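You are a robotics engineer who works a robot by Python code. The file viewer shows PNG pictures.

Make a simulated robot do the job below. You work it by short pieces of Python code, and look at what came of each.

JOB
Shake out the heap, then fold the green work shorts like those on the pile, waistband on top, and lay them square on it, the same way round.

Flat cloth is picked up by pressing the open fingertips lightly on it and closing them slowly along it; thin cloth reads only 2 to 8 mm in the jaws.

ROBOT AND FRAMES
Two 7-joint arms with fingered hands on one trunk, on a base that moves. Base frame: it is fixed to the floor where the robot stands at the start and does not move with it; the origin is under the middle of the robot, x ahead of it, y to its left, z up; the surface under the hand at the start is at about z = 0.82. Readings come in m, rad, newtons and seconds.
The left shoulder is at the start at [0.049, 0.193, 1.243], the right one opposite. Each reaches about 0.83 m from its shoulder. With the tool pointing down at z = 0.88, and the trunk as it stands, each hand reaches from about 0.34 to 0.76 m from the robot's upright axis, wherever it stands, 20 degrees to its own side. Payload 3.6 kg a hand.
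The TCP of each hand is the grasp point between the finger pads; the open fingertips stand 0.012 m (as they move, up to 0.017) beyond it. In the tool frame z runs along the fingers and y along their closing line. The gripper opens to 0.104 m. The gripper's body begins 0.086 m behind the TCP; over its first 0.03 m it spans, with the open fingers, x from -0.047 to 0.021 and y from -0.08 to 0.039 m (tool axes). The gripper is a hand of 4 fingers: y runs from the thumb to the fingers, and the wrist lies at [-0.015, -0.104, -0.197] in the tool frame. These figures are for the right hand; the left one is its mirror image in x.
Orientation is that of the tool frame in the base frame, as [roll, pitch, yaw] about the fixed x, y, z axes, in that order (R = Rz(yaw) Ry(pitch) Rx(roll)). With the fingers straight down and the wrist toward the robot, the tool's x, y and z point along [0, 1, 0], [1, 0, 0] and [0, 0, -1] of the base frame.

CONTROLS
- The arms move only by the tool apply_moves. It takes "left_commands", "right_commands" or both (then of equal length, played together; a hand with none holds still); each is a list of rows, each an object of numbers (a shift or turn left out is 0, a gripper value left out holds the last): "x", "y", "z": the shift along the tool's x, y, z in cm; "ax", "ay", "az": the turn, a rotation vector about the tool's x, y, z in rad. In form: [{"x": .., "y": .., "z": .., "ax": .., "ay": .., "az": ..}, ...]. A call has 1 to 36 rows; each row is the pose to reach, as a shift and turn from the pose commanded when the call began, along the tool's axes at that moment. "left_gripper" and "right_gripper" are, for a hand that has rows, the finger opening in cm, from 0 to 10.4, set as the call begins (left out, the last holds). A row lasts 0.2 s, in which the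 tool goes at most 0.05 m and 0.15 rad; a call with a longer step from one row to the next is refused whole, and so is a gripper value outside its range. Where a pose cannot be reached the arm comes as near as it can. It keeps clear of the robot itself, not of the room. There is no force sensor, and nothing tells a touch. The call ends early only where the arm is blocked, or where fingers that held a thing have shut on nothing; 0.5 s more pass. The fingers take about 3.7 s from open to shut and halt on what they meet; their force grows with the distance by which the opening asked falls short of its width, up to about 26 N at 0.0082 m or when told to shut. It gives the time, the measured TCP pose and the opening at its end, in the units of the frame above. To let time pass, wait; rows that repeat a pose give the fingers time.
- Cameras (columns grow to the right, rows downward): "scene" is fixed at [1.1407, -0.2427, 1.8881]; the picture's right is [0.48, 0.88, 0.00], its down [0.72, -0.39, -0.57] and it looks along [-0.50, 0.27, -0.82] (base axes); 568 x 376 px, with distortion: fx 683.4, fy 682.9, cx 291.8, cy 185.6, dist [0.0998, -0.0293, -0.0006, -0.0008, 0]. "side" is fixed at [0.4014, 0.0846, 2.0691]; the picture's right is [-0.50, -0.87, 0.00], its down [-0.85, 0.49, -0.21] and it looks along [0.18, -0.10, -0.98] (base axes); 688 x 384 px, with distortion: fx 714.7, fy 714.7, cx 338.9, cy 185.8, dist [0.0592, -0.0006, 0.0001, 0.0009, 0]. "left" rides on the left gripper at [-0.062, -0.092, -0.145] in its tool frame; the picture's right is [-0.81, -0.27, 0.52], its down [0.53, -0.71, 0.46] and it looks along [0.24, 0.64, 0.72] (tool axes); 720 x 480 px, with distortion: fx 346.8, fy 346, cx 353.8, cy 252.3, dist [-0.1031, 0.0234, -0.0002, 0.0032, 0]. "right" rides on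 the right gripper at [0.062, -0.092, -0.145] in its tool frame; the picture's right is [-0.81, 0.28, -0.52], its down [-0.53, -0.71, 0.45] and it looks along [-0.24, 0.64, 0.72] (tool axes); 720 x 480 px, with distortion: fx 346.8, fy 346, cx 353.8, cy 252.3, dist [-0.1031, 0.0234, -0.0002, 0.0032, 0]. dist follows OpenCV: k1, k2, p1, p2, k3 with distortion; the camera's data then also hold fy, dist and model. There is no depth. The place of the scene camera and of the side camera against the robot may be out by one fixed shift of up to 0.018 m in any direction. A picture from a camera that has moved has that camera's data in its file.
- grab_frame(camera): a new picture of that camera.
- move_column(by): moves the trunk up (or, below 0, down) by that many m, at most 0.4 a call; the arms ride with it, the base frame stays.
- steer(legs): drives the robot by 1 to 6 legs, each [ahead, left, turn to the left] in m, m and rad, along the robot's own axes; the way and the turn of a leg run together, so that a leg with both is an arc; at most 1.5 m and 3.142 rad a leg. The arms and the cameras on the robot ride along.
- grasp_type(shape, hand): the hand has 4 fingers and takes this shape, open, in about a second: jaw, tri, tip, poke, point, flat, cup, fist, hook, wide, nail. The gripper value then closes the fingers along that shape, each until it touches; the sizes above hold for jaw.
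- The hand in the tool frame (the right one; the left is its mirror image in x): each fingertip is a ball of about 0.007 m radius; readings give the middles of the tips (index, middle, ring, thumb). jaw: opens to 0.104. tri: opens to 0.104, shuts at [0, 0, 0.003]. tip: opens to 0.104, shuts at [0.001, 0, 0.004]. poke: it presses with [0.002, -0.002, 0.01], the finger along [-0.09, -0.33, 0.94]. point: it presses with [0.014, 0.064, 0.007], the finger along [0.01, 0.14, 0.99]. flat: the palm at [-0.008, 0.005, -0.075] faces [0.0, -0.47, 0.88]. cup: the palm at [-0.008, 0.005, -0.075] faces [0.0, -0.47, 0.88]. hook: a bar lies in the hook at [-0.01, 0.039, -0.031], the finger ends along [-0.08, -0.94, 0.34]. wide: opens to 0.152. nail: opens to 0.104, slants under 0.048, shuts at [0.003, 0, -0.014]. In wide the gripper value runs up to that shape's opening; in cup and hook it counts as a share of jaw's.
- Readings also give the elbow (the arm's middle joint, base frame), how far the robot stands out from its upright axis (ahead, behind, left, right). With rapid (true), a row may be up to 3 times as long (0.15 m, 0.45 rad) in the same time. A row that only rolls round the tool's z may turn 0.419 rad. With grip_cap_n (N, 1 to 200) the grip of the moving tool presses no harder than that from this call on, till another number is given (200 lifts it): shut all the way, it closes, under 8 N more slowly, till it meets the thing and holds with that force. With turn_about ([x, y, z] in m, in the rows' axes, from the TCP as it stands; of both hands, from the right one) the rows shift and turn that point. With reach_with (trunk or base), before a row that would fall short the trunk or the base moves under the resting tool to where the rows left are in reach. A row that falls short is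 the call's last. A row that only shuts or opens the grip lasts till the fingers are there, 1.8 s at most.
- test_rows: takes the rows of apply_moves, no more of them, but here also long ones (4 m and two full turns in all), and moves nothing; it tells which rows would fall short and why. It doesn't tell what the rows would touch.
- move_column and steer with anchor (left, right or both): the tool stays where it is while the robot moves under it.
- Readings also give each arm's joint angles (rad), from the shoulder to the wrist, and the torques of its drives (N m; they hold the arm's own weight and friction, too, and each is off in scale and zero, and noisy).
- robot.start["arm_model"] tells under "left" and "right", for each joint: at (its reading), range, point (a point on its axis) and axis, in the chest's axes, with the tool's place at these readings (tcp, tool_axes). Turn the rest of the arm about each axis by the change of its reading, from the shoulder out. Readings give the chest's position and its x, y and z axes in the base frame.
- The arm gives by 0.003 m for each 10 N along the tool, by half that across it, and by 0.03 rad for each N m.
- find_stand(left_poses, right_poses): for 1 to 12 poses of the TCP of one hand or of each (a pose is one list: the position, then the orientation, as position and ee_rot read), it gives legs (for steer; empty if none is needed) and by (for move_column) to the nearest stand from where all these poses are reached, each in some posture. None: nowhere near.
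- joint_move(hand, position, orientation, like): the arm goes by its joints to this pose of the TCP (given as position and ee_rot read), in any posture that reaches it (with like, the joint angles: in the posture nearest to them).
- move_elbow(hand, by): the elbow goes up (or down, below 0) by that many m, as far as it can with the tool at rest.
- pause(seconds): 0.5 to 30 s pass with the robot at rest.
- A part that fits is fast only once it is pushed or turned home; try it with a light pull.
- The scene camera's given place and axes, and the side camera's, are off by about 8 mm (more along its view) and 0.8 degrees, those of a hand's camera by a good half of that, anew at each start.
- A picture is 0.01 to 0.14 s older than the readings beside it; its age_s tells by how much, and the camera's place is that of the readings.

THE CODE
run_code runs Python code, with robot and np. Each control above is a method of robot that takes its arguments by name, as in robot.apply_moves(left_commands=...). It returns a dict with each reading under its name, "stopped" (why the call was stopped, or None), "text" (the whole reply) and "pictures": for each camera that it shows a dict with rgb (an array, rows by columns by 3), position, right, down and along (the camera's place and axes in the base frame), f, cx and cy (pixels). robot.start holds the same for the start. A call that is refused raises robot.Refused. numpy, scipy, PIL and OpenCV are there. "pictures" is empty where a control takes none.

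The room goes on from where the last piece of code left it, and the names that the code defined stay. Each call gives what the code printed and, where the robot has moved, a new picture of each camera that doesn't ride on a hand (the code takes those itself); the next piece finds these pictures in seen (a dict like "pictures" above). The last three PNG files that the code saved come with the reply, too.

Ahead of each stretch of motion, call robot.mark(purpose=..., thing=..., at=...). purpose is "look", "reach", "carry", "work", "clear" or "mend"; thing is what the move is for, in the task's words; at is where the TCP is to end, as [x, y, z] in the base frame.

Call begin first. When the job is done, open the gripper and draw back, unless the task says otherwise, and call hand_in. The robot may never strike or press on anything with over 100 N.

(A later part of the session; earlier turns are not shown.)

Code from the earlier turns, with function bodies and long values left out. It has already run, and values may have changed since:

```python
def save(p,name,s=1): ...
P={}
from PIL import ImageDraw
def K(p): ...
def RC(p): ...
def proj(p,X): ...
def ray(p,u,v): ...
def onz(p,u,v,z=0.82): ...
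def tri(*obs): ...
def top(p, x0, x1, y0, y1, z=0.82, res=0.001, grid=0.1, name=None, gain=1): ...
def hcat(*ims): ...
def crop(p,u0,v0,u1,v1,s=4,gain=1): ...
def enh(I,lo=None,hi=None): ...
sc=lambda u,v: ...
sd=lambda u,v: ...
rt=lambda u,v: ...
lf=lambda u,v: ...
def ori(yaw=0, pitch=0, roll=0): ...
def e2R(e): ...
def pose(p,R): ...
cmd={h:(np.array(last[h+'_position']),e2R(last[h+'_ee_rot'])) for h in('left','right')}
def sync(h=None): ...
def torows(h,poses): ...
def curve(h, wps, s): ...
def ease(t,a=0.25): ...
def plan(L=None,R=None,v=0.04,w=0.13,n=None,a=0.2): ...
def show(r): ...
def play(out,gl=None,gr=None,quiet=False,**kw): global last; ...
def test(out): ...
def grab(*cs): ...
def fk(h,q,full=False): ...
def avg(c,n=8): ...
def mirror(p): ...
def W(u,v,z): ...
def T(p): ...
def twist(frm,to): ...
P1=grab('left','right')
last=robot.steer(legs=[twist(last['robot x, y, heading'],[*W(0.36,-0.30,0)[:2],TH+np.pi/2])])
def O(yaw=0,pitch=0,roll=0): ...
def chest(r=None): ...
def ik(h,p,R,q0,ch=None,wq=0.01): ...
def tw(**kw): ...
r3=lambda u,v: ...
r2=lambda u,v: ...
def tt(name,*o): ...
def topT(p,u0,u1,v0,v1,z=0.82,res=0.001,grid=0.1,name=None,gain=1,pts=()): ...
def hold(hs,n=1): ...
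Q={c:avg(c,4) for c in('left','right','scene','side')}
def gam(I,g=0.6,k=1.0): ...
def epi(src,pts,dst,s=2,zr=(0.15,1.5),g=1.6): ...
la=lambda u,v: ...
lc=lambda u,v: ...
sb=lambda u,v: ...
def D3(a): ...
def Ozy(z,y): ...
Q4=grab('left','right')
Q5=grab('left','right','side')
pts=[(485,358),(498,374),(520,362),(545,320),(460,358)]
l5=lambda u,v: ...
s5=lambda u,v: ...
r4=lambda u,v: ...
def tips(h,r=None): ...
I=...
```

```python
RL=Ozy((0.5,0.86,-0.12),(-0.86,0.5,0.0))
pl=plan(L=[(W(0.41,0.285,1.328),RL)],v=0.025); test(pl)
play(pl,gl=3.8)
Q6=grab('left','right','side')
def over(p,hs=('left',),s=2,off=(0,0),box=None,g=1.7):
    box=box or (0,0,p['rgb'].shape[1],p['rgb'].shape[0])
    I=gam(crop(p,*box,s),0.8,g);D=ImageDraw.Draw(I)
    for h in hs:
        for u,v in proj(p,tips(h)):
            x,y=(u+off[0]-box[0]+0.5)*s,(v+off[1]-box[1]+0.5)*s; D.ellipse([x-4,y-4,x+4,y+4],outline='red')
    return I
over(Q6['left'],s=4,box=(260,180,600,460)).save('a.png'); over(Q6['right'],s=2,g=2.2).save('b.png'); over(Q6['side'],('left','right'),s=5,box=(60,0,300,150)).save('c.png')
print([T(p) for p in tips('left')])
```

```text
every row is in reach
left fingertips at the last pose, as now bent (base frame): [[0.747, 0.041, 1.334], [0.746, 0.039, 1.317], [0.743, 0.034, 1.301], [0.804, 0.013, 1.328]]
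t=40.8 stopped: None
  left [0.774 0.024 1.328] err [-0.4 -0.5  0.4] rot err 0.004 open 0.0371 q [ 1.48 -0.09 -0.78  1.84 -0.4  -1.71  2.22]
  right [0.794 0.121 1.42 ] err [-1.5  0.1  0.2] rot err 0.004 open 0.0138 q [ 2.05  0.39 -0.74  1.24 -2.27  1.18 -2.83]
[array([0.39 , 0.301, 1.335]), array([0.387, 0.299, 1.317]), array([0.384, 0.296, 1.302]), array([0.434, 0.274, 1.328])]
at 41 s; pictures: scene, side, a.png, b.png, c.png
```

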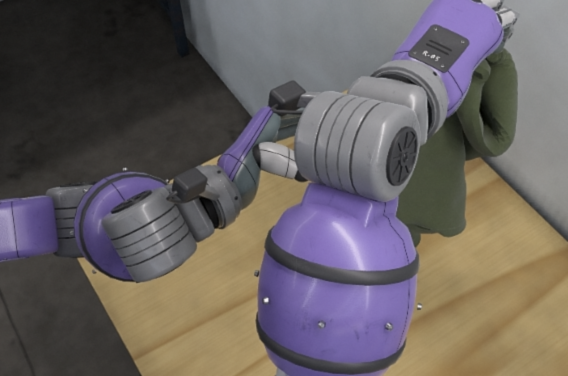

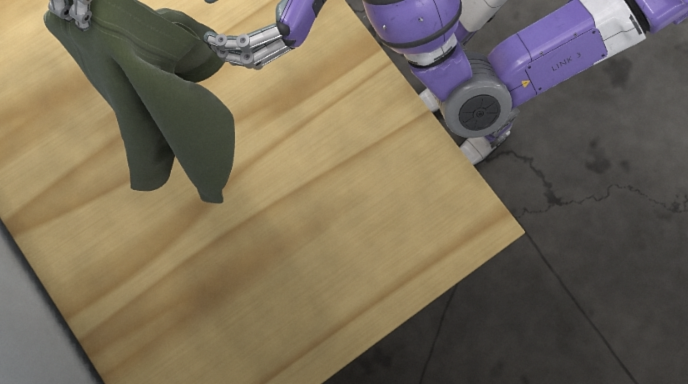

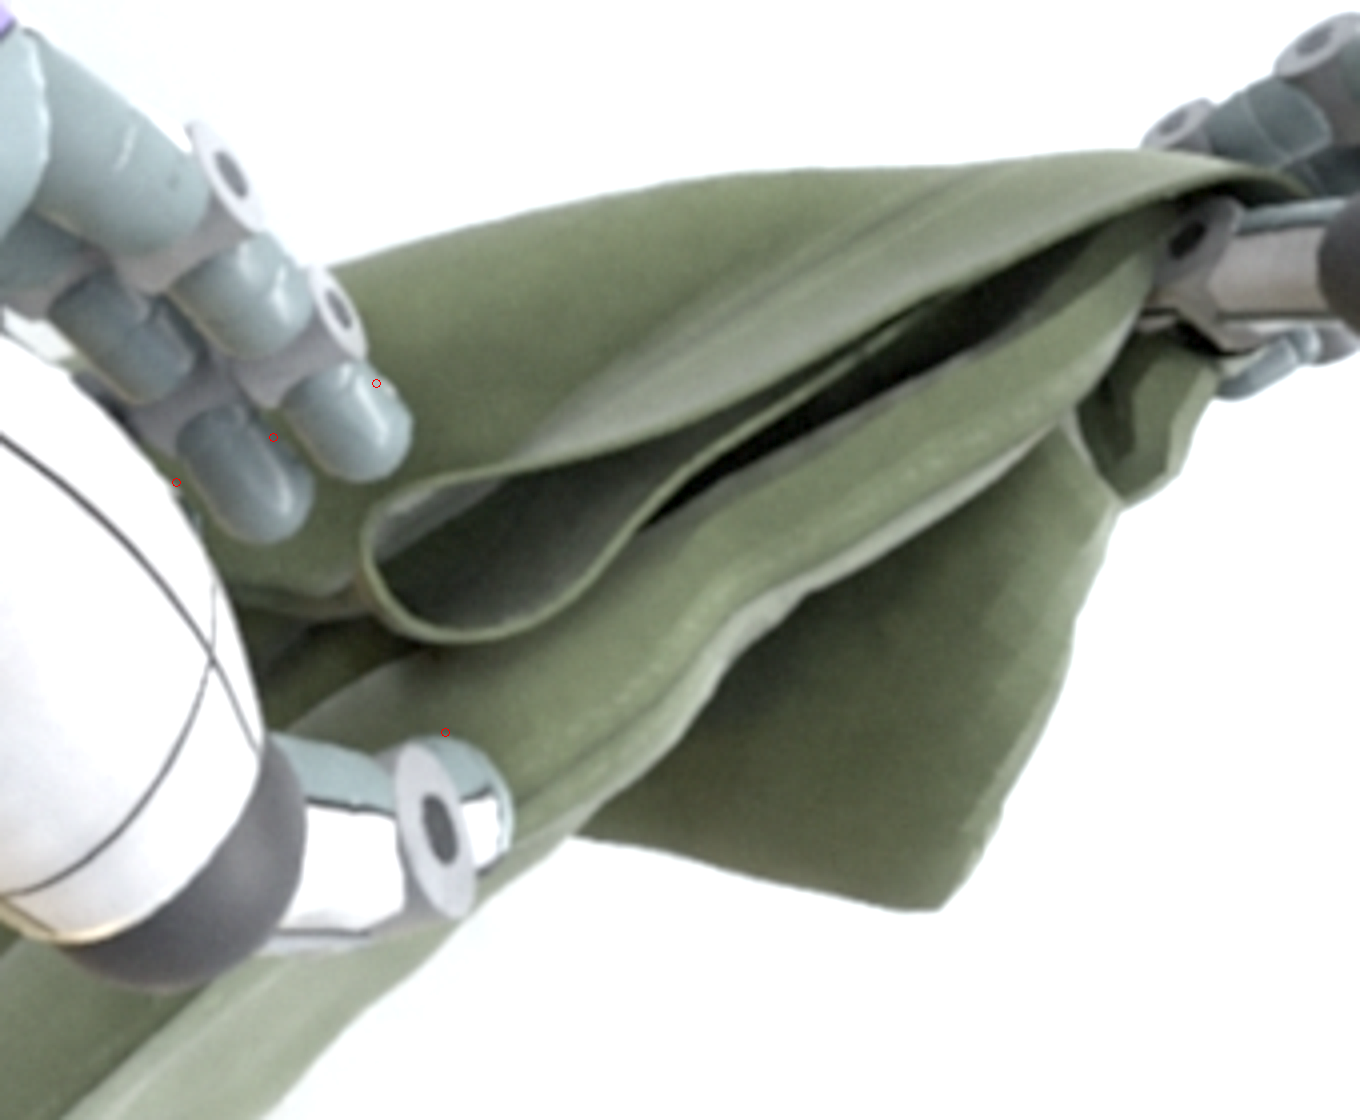

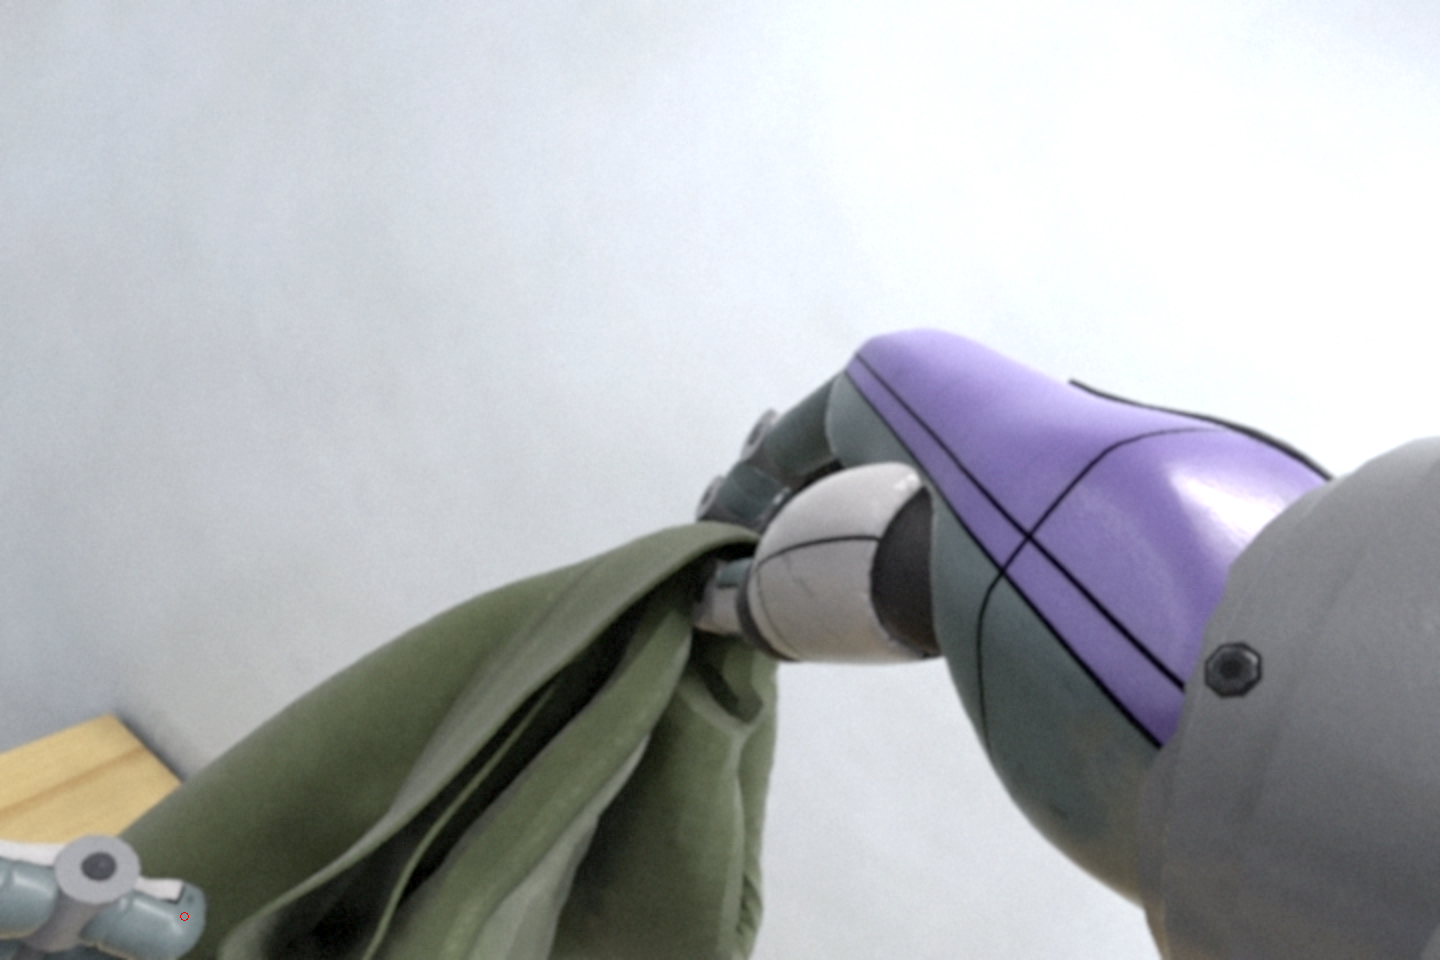

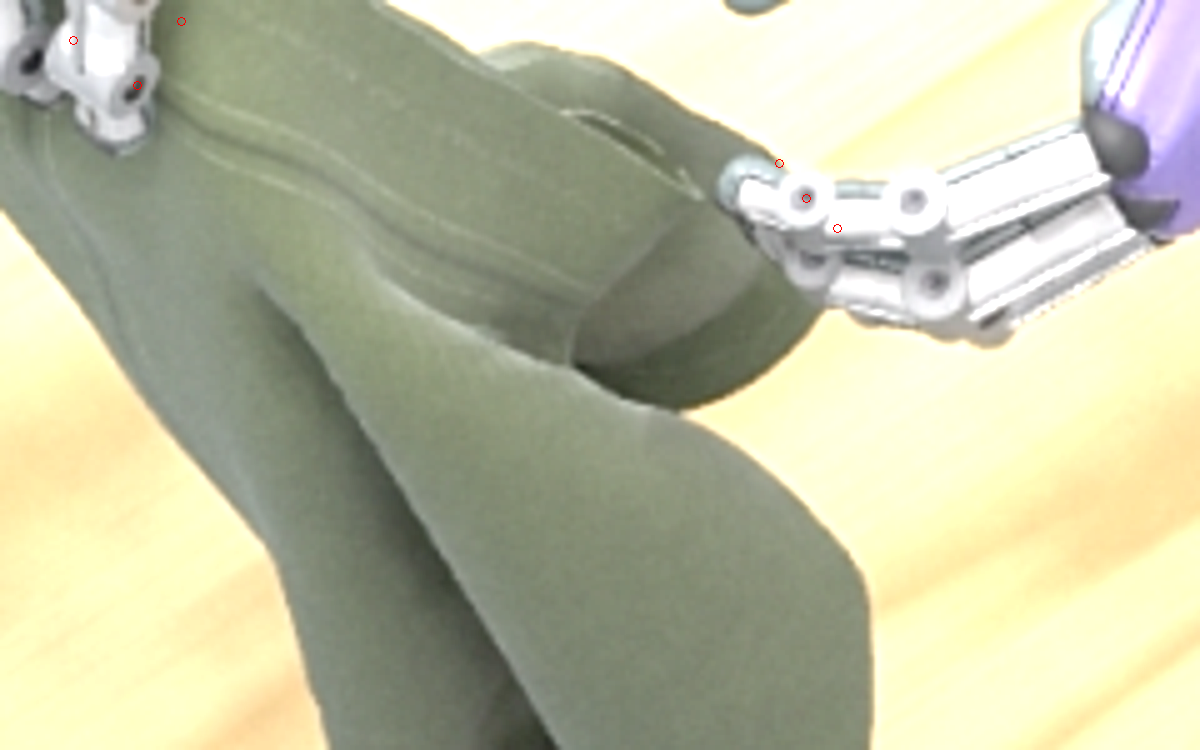

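```python
l6=lambda u,v:(Q6['left'],260+u/4-0.375,180+v/4-0.375)
def shiftcam(p,d):
    o=dict(p);o['position']=p['position']+RC(p).T@np.array(d);return o
# seen fingertip centres against told ones
for nm,i,(u,v) in(('index',0,(360,432)),('middle',1,(260,492)),('thumb',3,(455,795))):
    X=tips('left')[i]; c=RC(Q6['left'])@(X-Q6['left']['position']); d=RC(Q6['left'])@ray(*l6(u,v)); print(nm,c-d/d[2]*c[2])
dL=np.array([0.0015,-0.0062,0])
def cl(o): return (shiftcam(o[0],dL),o[1],o[2])
tt('tip',cl(l5(378,815)),cl(l6(368,530)))
tt('bottom',cl(l5(470,920)),cl(l6(440,637)))
for nm,(u,v) in dict(tip=(368,530),bottom=(420,630),back=(520,625),back2=(600,570),back3=(700,460),front=(520,468),legface=(560,660),ridge=(620,760)).items():
    o=cl(l6(u,v));d=ray(*o); print(nm,[T(o[0]['position']+t*d) for t in(0.2,0.21,0.22)])
```

```text
index [ 0.002 -0.007  0.   ]
middle [ 0.002 -0.008  0.   ]
thumb [-0.001 -0.008  0.   ]
tip [0.402 0.305 1.324] [0.4 0.4]
bottom [0.42  0.31  1.322] [0.5 0.5]
tip [array([0.402, 0.301, 1.326]), array([0.401, 0.31 , 1.322]), array([0.401, 0.319, 1.318])]
bottom [array([0.418, 0.301, 1.325]), array([0.418, 0.31 , 1.32 ]), array([0.418, 0.319, 1.316])]
back [array([0.425, 0.306, 1.336]), array([0.425, 0.315, 1.332]), array([0.426, 0.324, 1.328])]
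back2 [array([0.425, 0.31 , 1.349]), array([0.425, 0.32 , 1.346]), array([0.425, 0.329, 1.342])]
back3 [array([0.42 , 0.316, 1.368]), array([0.42 , 0.326, 1.366]), array([0.42 , 0.335, 1.364])]
front [array([0.407, 0.31 , 1.348]), array([0.406, 0.319, 1.344]), array([0.406, 0.329, 1.341])]
legface [array([0.432, 0.306, 1.338]), array([0.433, 0.315, 1.334]), array([0.433, 0.324, 1.331])]
ridge [array([0.447, 0.304, 1.338]), array([0.449, 0.313, 1.334]), array([0.45 , 0.322, 1.331])]
at 41 s; pictures: none, as the robot has not moved
```

```python
play(plan(L=[(W(0.409,0.338,1.326),RL)],v=0.015))
Q7=grab('left','right')
gam(crop(Q7['left'],260,180,600,460,4),0.8,1.7).save('a.png'); gam(crop(Q7['right'],0,230,420,480,3),0.7,2.5).save('b.png')
```

```text
t=43.1 stopped: None
  left [0.768 0.076 1.326] err [-0.5 -0.2  0.4] rot err 0.002 open 0.0371 q [ 1.58 -0.02 -0.84  1.64 -0.28 -1.57  2.35]
  right [0.794 0.121 1.42 ] err [-1.4  0.1  0.1] rot err 0.003 open 0.0138 q [ 2.05  0.39 -0.74  1.24 -2.27  1.18 -2.83]
at 43 s; pictures: scene, side, a.png, b.png
```

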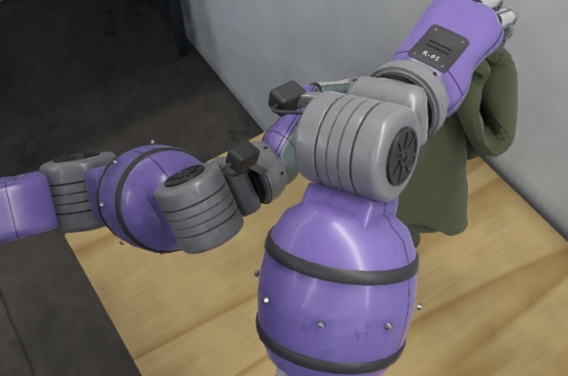

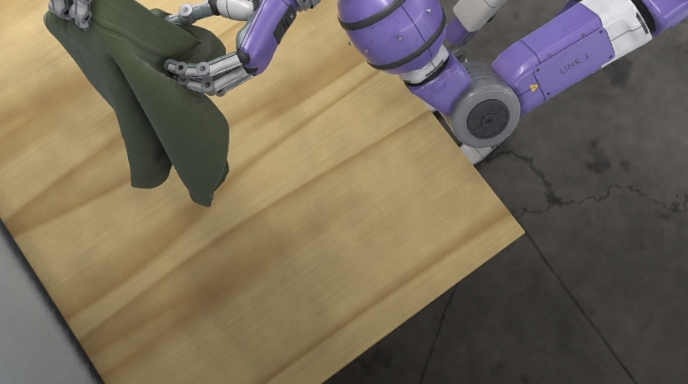

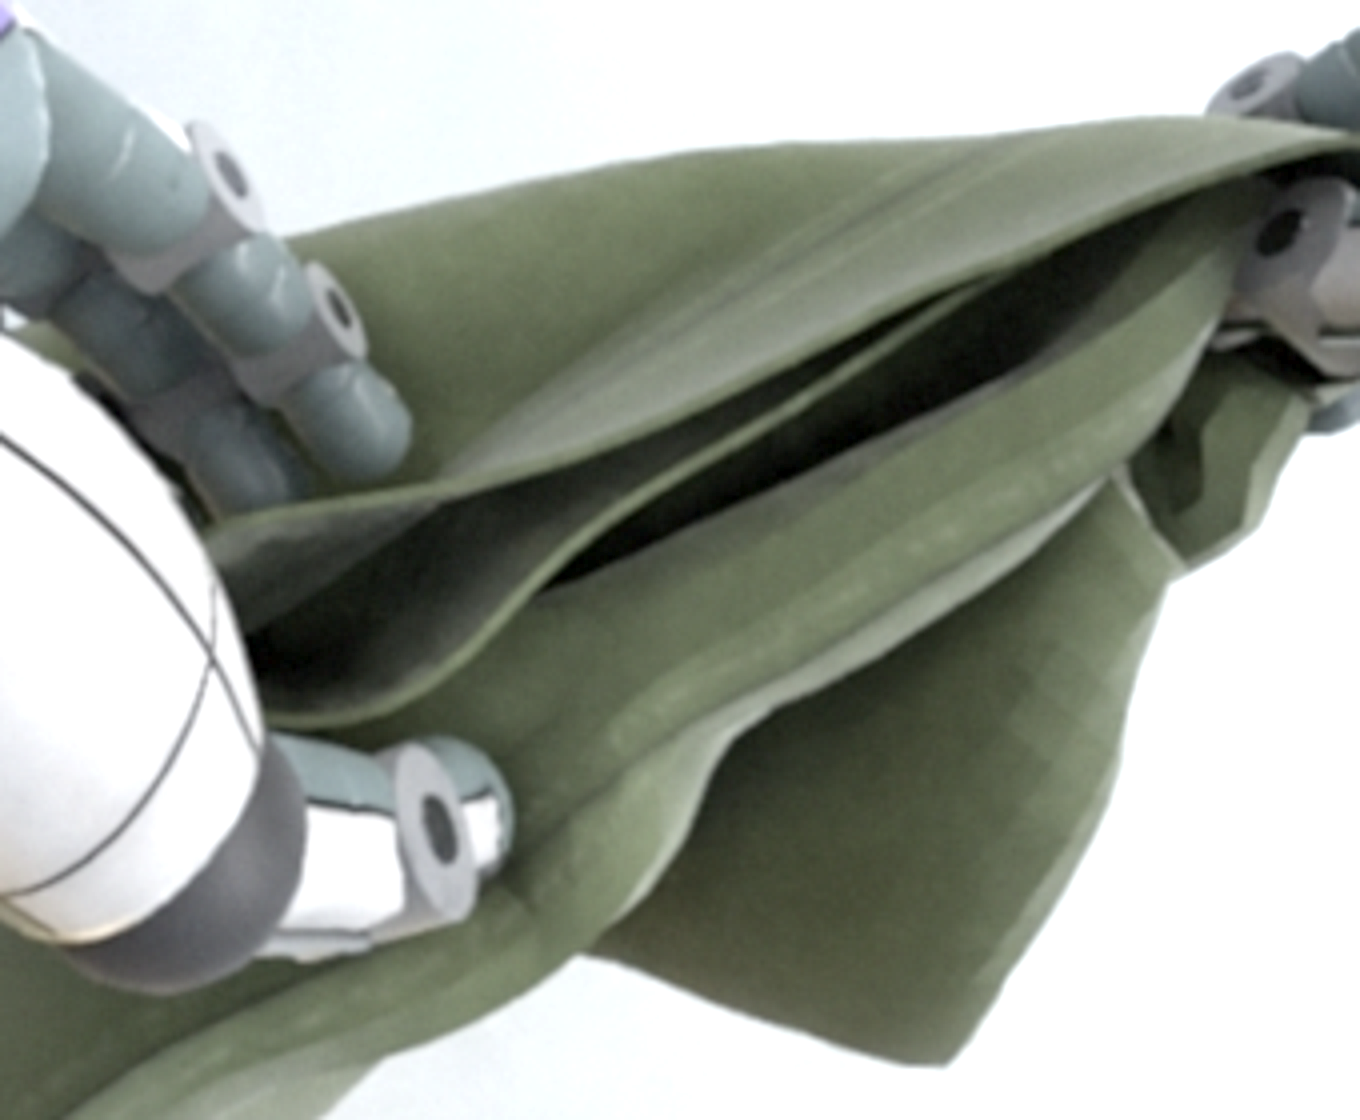

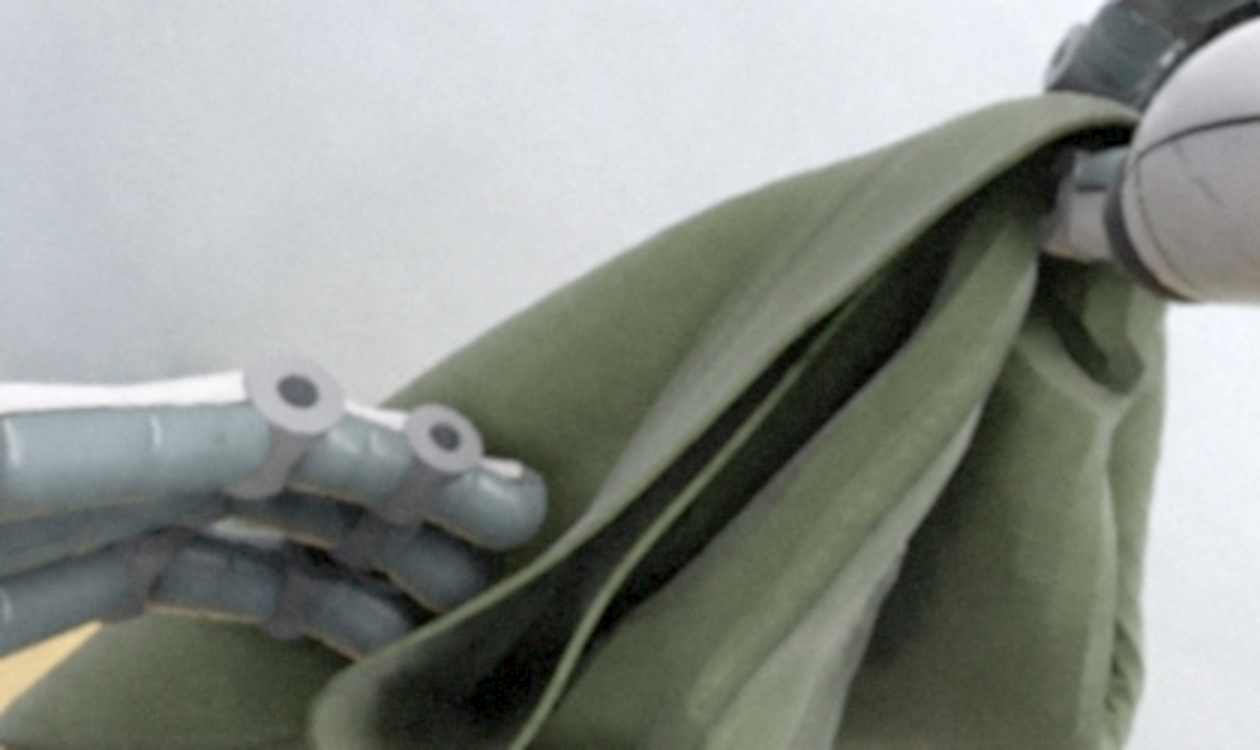

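```python
play(hold(['left'],1),gl=0)
print(last['left_fingertips'])
Q7=grab('left','right')
gam(crop(Q7['left'],260,180,600,460,4),0.8,1.7).save('a.png'); gam(crop(Q7['right'],0,230,420,480,3),0.7,2.5).save('b.png')
```

```text
t=47.9 stopped: None
  left [0.768 0.076 1.326] err [-0.7 -0.4  0.3] rot err 0.002 open 0.0 q [ 1.58 -0.02 -0.84  1.65 -0.28 -1.57  2.35]
  right [0.794 0.121 1.42 ] err [-1.5  0.1 -0.1] rot err 0.004 open 0.0138 q [ 2.05  0.39 -0.74  1.24 -2.27  1.18 -2.83]
[[-0.0063, 0.0038, 0.0039], [0.0129, 0.0022, 0.0038], [0.0275, 0.0005, 0.0011], [0.0002, -0.0106, 0.0037]]
at 48 s; pictures: scene, side, a.png, b.png
```

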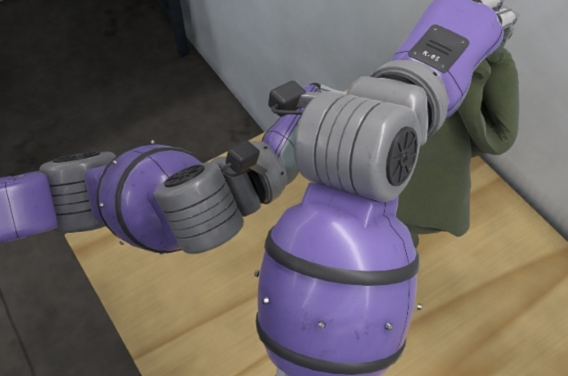

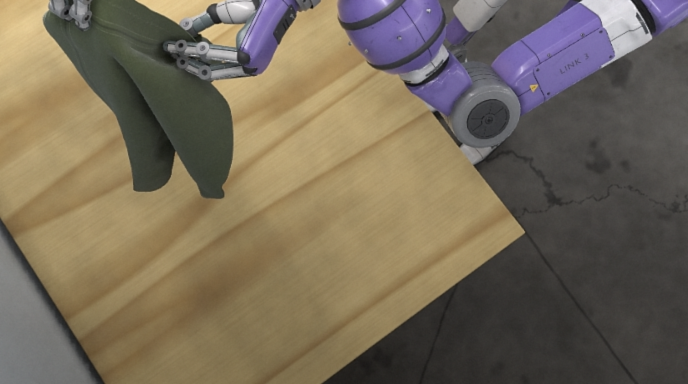

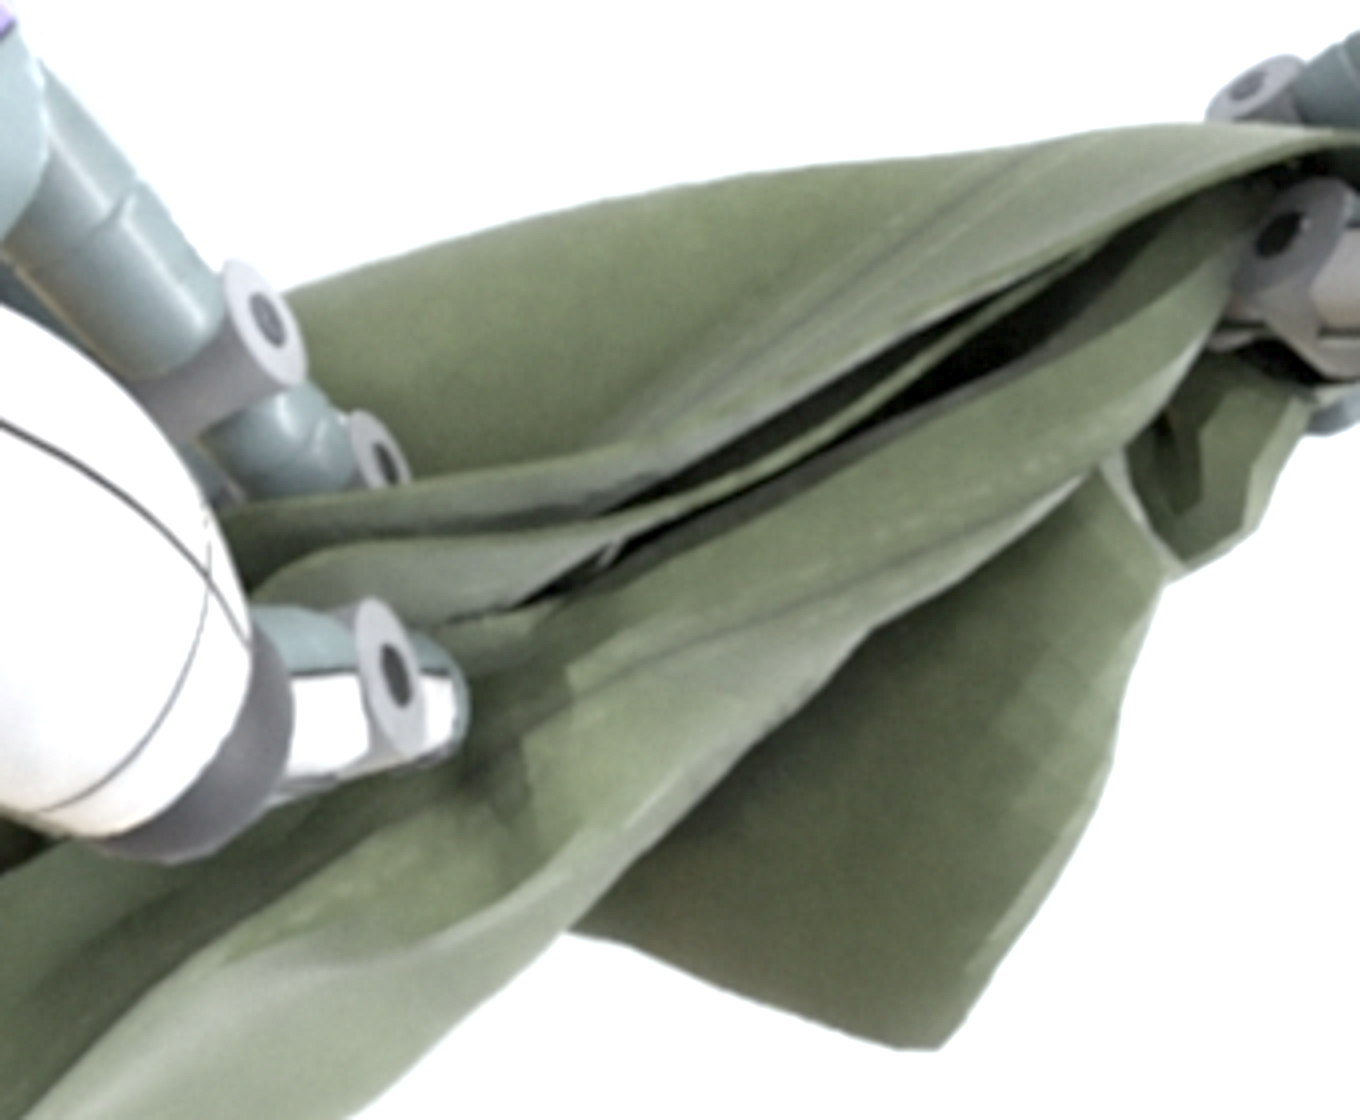

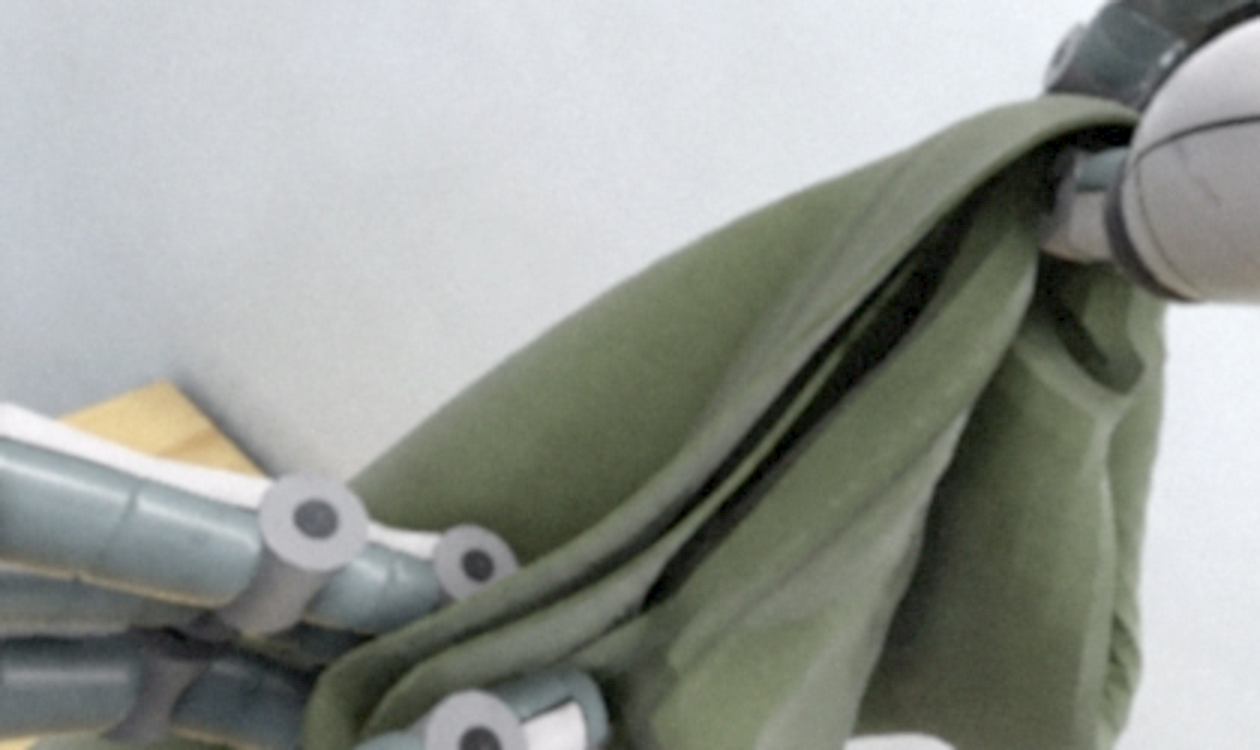

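```python
robot.mark(purpose='clear',thing='right hand lets go of the waistband',at=list(map(float,W(0.62,0.30,1.42))))
pl=plan(R=[(W(0.47,0.36,1.45),O(20,35)),(W(0.63,0.30,1.42),O(25,38))],v=0.03)
pl['right']=[cmd['right']]*6+pl['right']
test(pl)
play(pl,gr=6)
Q8=grab('left','right')
gam(crop(Q8['left'],0,0,720,480,2),0.8,1.6).save('a.png'); gam(crop(Q8['right'],0,0,720,480,2),0.7,2.2).save('b.png')
```

```text
right hand would fall short: row 14, 15, 16 (row 14: joint 7 at its end (1 is at the shoulder); short by 0.005 m and 0.0 rad; another posture of the arm reaches the last pose; with reach_with the robot looks for a place from which the rows are in reach)
right fingertips at the last pose, as now bent (base frame): [[0.973, 0.079, 1.435], [0.988, 0.087, 1.435], [1.005, 0.092, 1.435], [0.987, 0.068, 1.43]]
t=52.7 stopped: None
  left [0.768 0.076 1.325] err [-0.9 -0.1 -0.5] rot err 0.002 open 0.0 q [ 1.58 -0.01 -0.84  1.65 -0.27 -1.57  2.35]
  right [0.956 0.066 1.433] err [-36.6   6.2  13.1] rot err 0.023 open 0.0584 q [ 2.33  0.94 -1.19  1.39 -1.59  1.   -3.  ]
clock: 52.7
left_position: [0.7678, 0.0765, 1.3255]
left_ee_rot: [3.127, 1.45, -2.017]
left_opening: 0.0
left_shape: jaw
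left_fingertips: [[-0.0069, 0.0033, 0.0053], [0.0129, 0.0022, 0.0038], [0.0273, 0.0, 0.0002], [0.0002, -0.0106, 0.0037]]
left_joint angles: [1.581, -0.014, -0.84, 1.646, -0.272, -1.571, 2.349]
left_joint torques: [16.09, -3.04, 6.53, 2.36, -1.14, 0.58, 0.13]
left_elbow: [0.573, -0.239, 1.154]
right_position: [0.9557, 0.0662, 1.4331]
right_ee_rot: [2.485, -0.006, -2.631]
right_opening: 0.0584
right_shape: jaw
right_fingertips: [[0.0059, 0.0378, 0.0042], [-0.0107, 0.0368, 0.0027], [-0.0271, 0.0373, -0.0003], [-0.0008, -0.0377, 0.0027]]
right_joint angles: [2.328, 0.939, -1.194, 1.391, -1.592, 1.0, -3.004]
right_joint torques: [14.13, -3.02, 5.8, 0.11, -0.05, -0.96, -0.03]
right_elbow: [1.176, -0.29, 1.3319]
right hand out of reach, approached as far as the arm can: row 14 (row 14: joint 7 at its end (1 is at the shoulder); short by 0.005 m and 0.0 rad)
right joints allow a turn about the tool's z of: [2.269, 0.0]
trunk travel left (down, up): [-0.469, 0.067]
robot x, y, heading: [0.776, -0.5677, 1.674]
stands out: [0.66, 0.26, 0.26, 0.5]
chest position: [0.7716, -0.5381, 1.2494]
chest axes: [[-0.0973, 0.9309, -0.3521], [-0.9946, -0.1039, 0.0], [-0.0366, 0.3502, 0.936]]
Traceback (most recent call last):
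  File "code30", line 6, in <module>
    play(pl,gr=6)
    ~~~~^^^^^^^^^
  File "code5", line 63, in play
    show(r); print(r['text']); sync(); raise RuntimeError('stopped/short')
                                       ^^^^^^^^^^^^^^^^^^^^^^^^^^^^^^^^^^^
RuntimeError: stopped/short
at 53 s; pictures: scene, side
```

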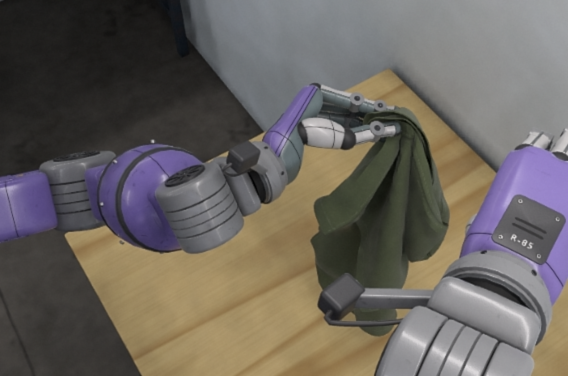

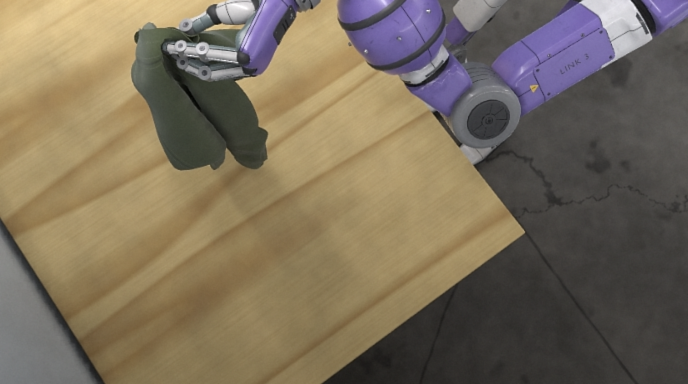

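```python
Q8=grab('left','right','scene','side')
gam(crop(Q8['left'],0,0,720,480,2),0.8,1.6).save('a.png'); gam(crop(Q8['right'],0,0,720,480,2),0.7,2.2).save('b.png')
hcat(gam(crop(Q8['scene'],300,80,460,345,4),0.8,1.8),gam(crop(Q8['side'],120,0,280,180,5),0.8,1.8)).save('c.png')
```

```text
at 57 s; pictures: a.png, b.png, c.png
```

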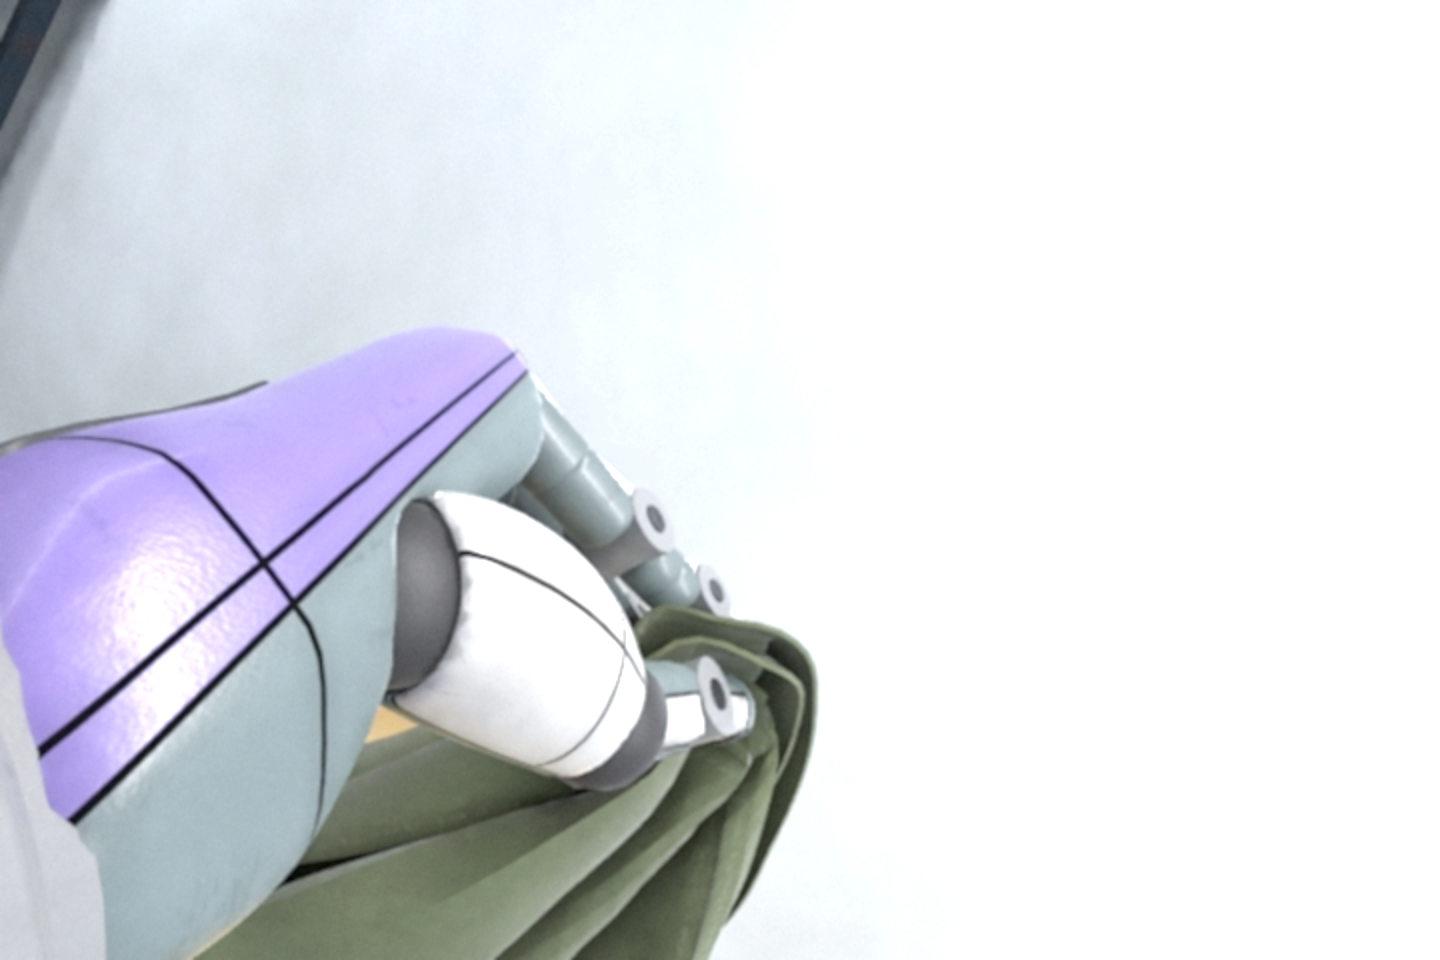

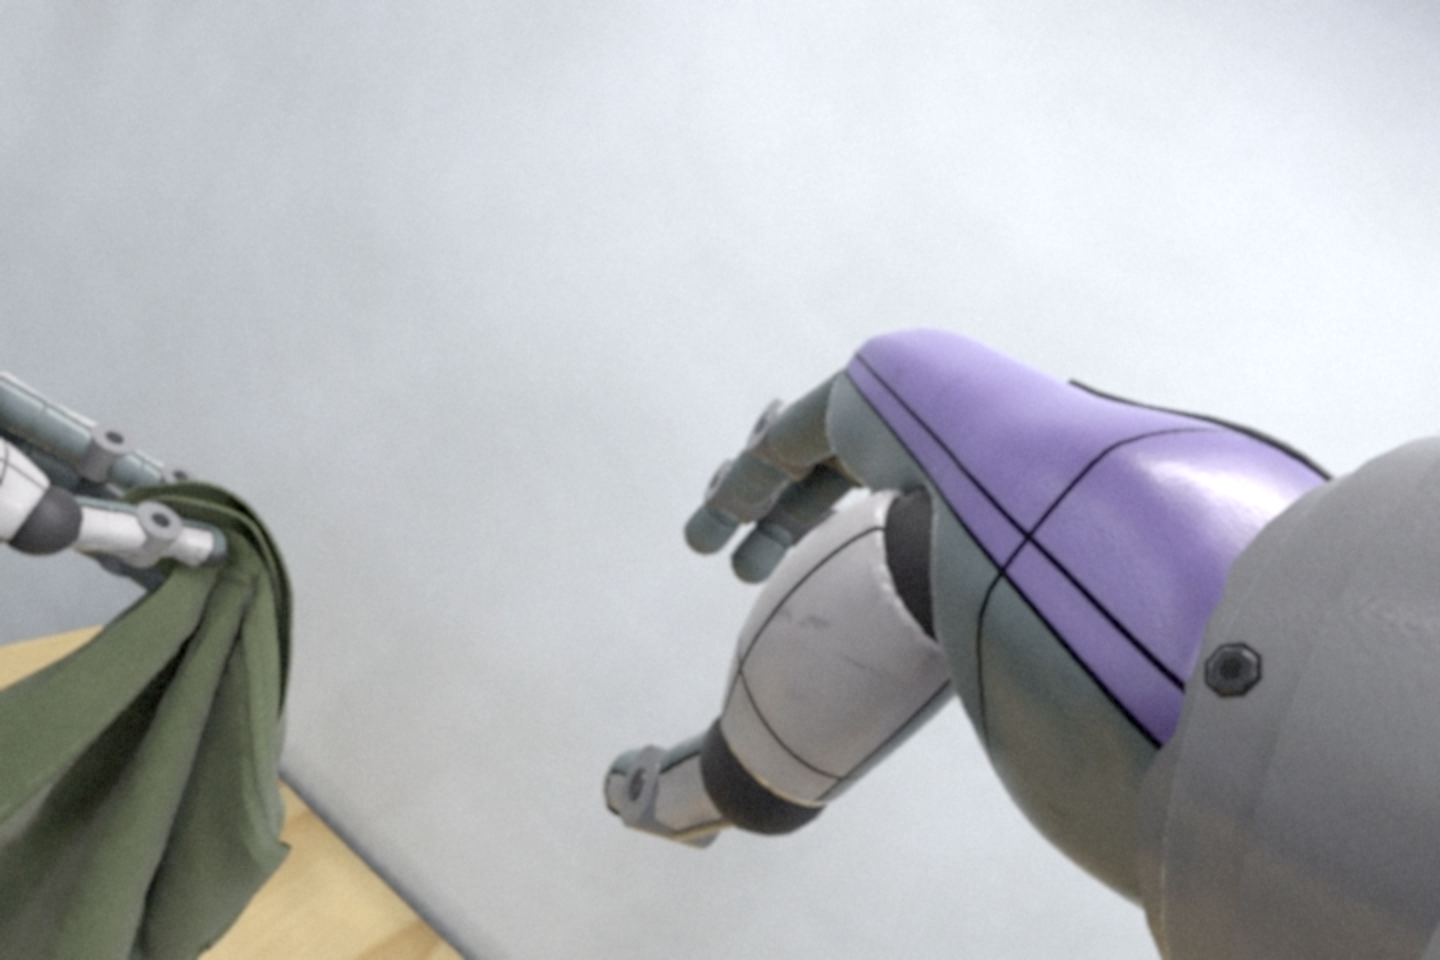

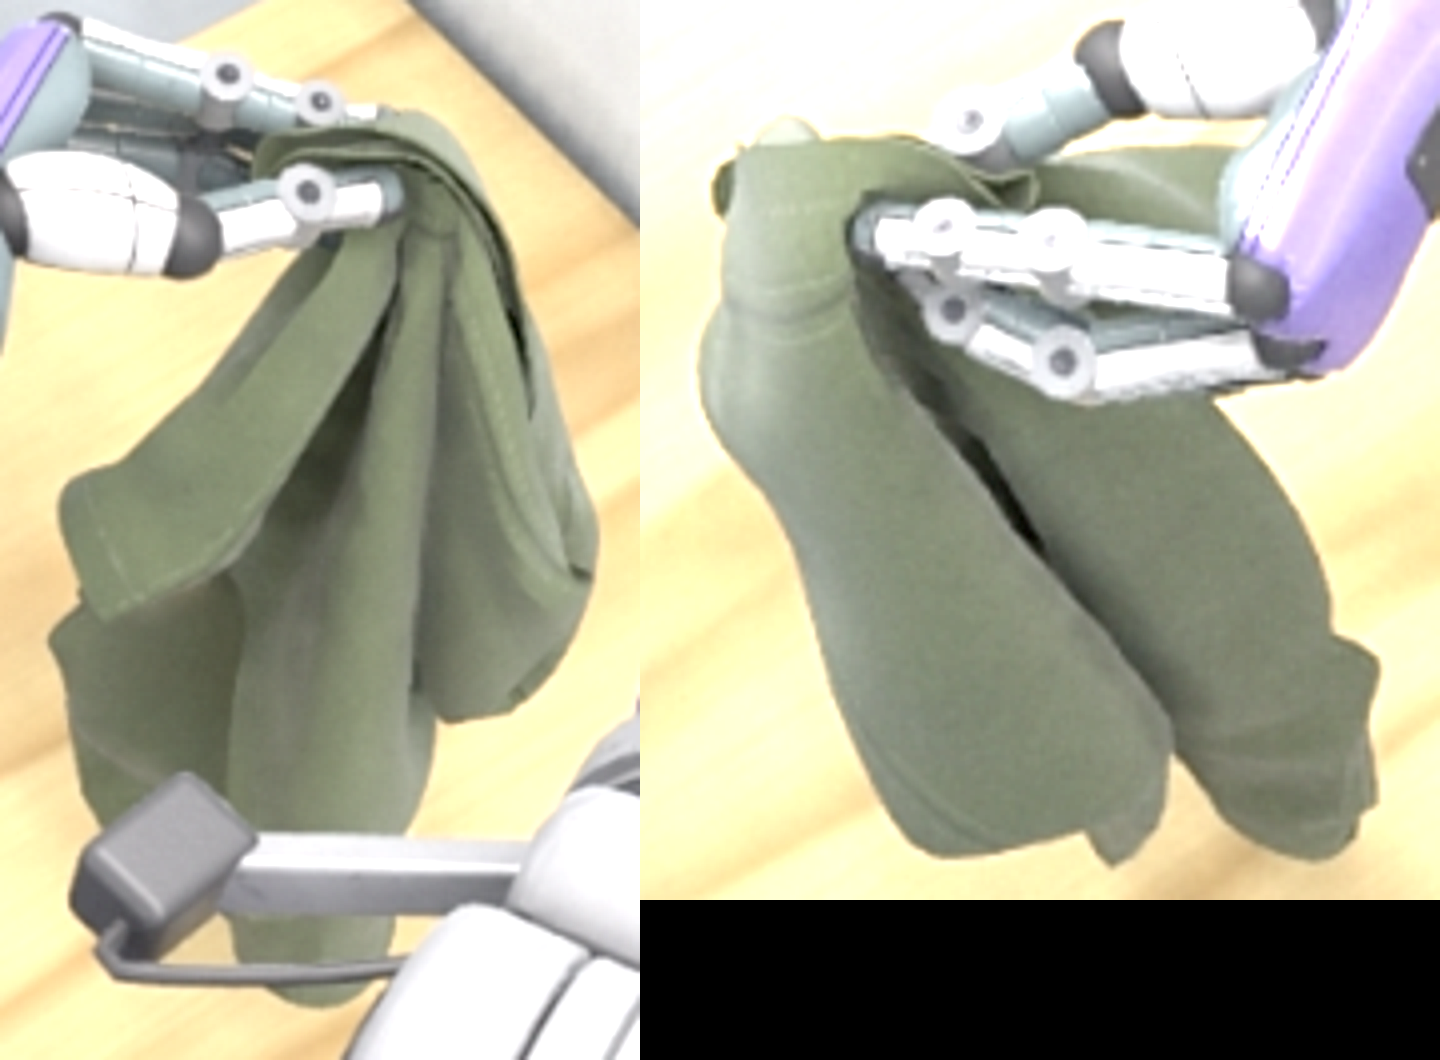

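```python
def ok(out):
    N=len(next(iter(out.values()))); idx=np.unique(np.linspace(0,N-1,min(N,36)).round().astype(int))
    r=robot.test_rows(**{h+'_commands':torows(h,[ps[i] for i in idx]) for h,ps in out.items()})
    good=r['text'].startswith('every row')
    if not good: print(r['text'][:600])
    return good
pl=plan(L=[(W(0.29,0.32,1.47),O(-35,45))],v=0.03,w=0.11); print(len(pl['left']),ok(pl))
RR=Ozy((-0.85,0.35,-0.35),(0.35,0.9,0.1))
for p in [W(0.60,0.22,1.12),W(0.56,0.22,1.1),W(0.40,0.28,1.1)]:
    for q0 in([0.9,0.5,-0.1,1.7,0.6,-1.0,0.3],[0.9,0.5,-0.1,1.7,-0.6,1.0,1.3]):
        q,e1,e2=ik('right',p,RR,np.array(q0)); print(q,round(e1,4),round(e2,3))
```

```text
20 True
[ 0.605  0.413  0.413  2.016  1.158 -1.234  0.75 ] 0.0 0.0
[ 0.665  1.457 -0.485  2.016  1.483 -0.116  1.178] 0.0001 0.0
[ 0.557  0.346  0.328  2.076  1.061 -1.169  0.778] 0.0 0.0
[ 0.819  1.369 -0.678  2.076  0.612 -0.178  1.984] 0.0 0.0
[ 0.736  0.016 -0.021  1.982  0.554 -1.102  0.897] 0.0 0.0
[ 0.955  0.659 -0.617  1.982  0.481 -0.719  1.698] 0.0 0.0
at 60 s; pictures: scene, side
```

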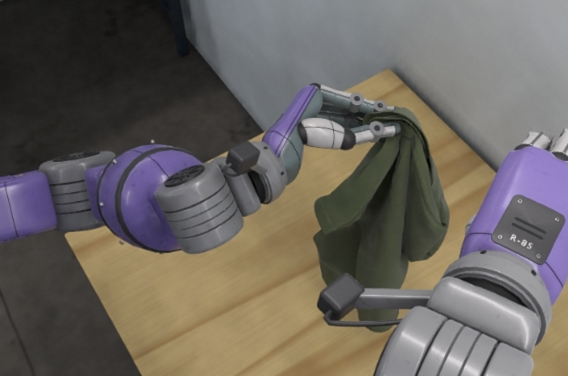

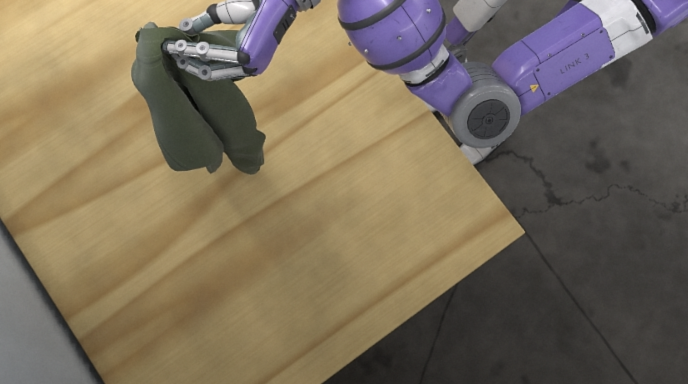

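```python
robot.mark(purpose='work',thing='shake out the heap: hang the shorts from one side of the waistband',at=list(map(float,W(0.29,0.32,1.47))))
play(pl)
robot.mark(purpose='reach',thing='right side of the waistband',at=list(map(float,W(0.58,0.22,1.12))))
pp=pose(W(0.58,0.22,1.12),RR)
last=robot.joint_move(hand='right',position=pp[:3],orientation=pp[3:],like=[0.65,0.5,0.2,2.03,1.0,-1.1,0.85]); sync('right'); show(last)
Q9=grab('right','scene','side','left')
gam(crop(Q9['right'],0,0,720,480,2),0.7,2.2).save('a.png'); gam(crop(Q9['left'],0,0,720,480,2),0.8,1.6).save('b.png')
```

```text
t=63.9 stopped: None
  left [0.652 0.047 1.47 ] err [-0.3 -0.3 -0.1] rot err 0.002 open 0.0 q [ 2.17  0.54 -0.92  1.35  1.29 -0.98  0.25]
  right [0.956 0.066 1.433] err [ 0.  -0.4  0. ] rot err 0.003 open 0.0584 q [ 2.33  0.94 -1.19  1.39 -1.59  1.   -3.  ]
t=68.9 stopped: None
  left [0.652 0.047 1.47 ] err [-0.3 -0.4  0.2] rot err 0.003 open 0.0 q [ 2.18  0.54 -0.92  1.35  1.29 -0.98  0.25]
  right [ 0.95  -0.024  1.12 ] err [0. 0. 0.] rot err 0.000 open 0.0584 q [ 0.55  1.34 -0.3   2.06  1.18 -0.25  1.4 ]
at 69 s; pictures: scene, side, a.png, b.png
```

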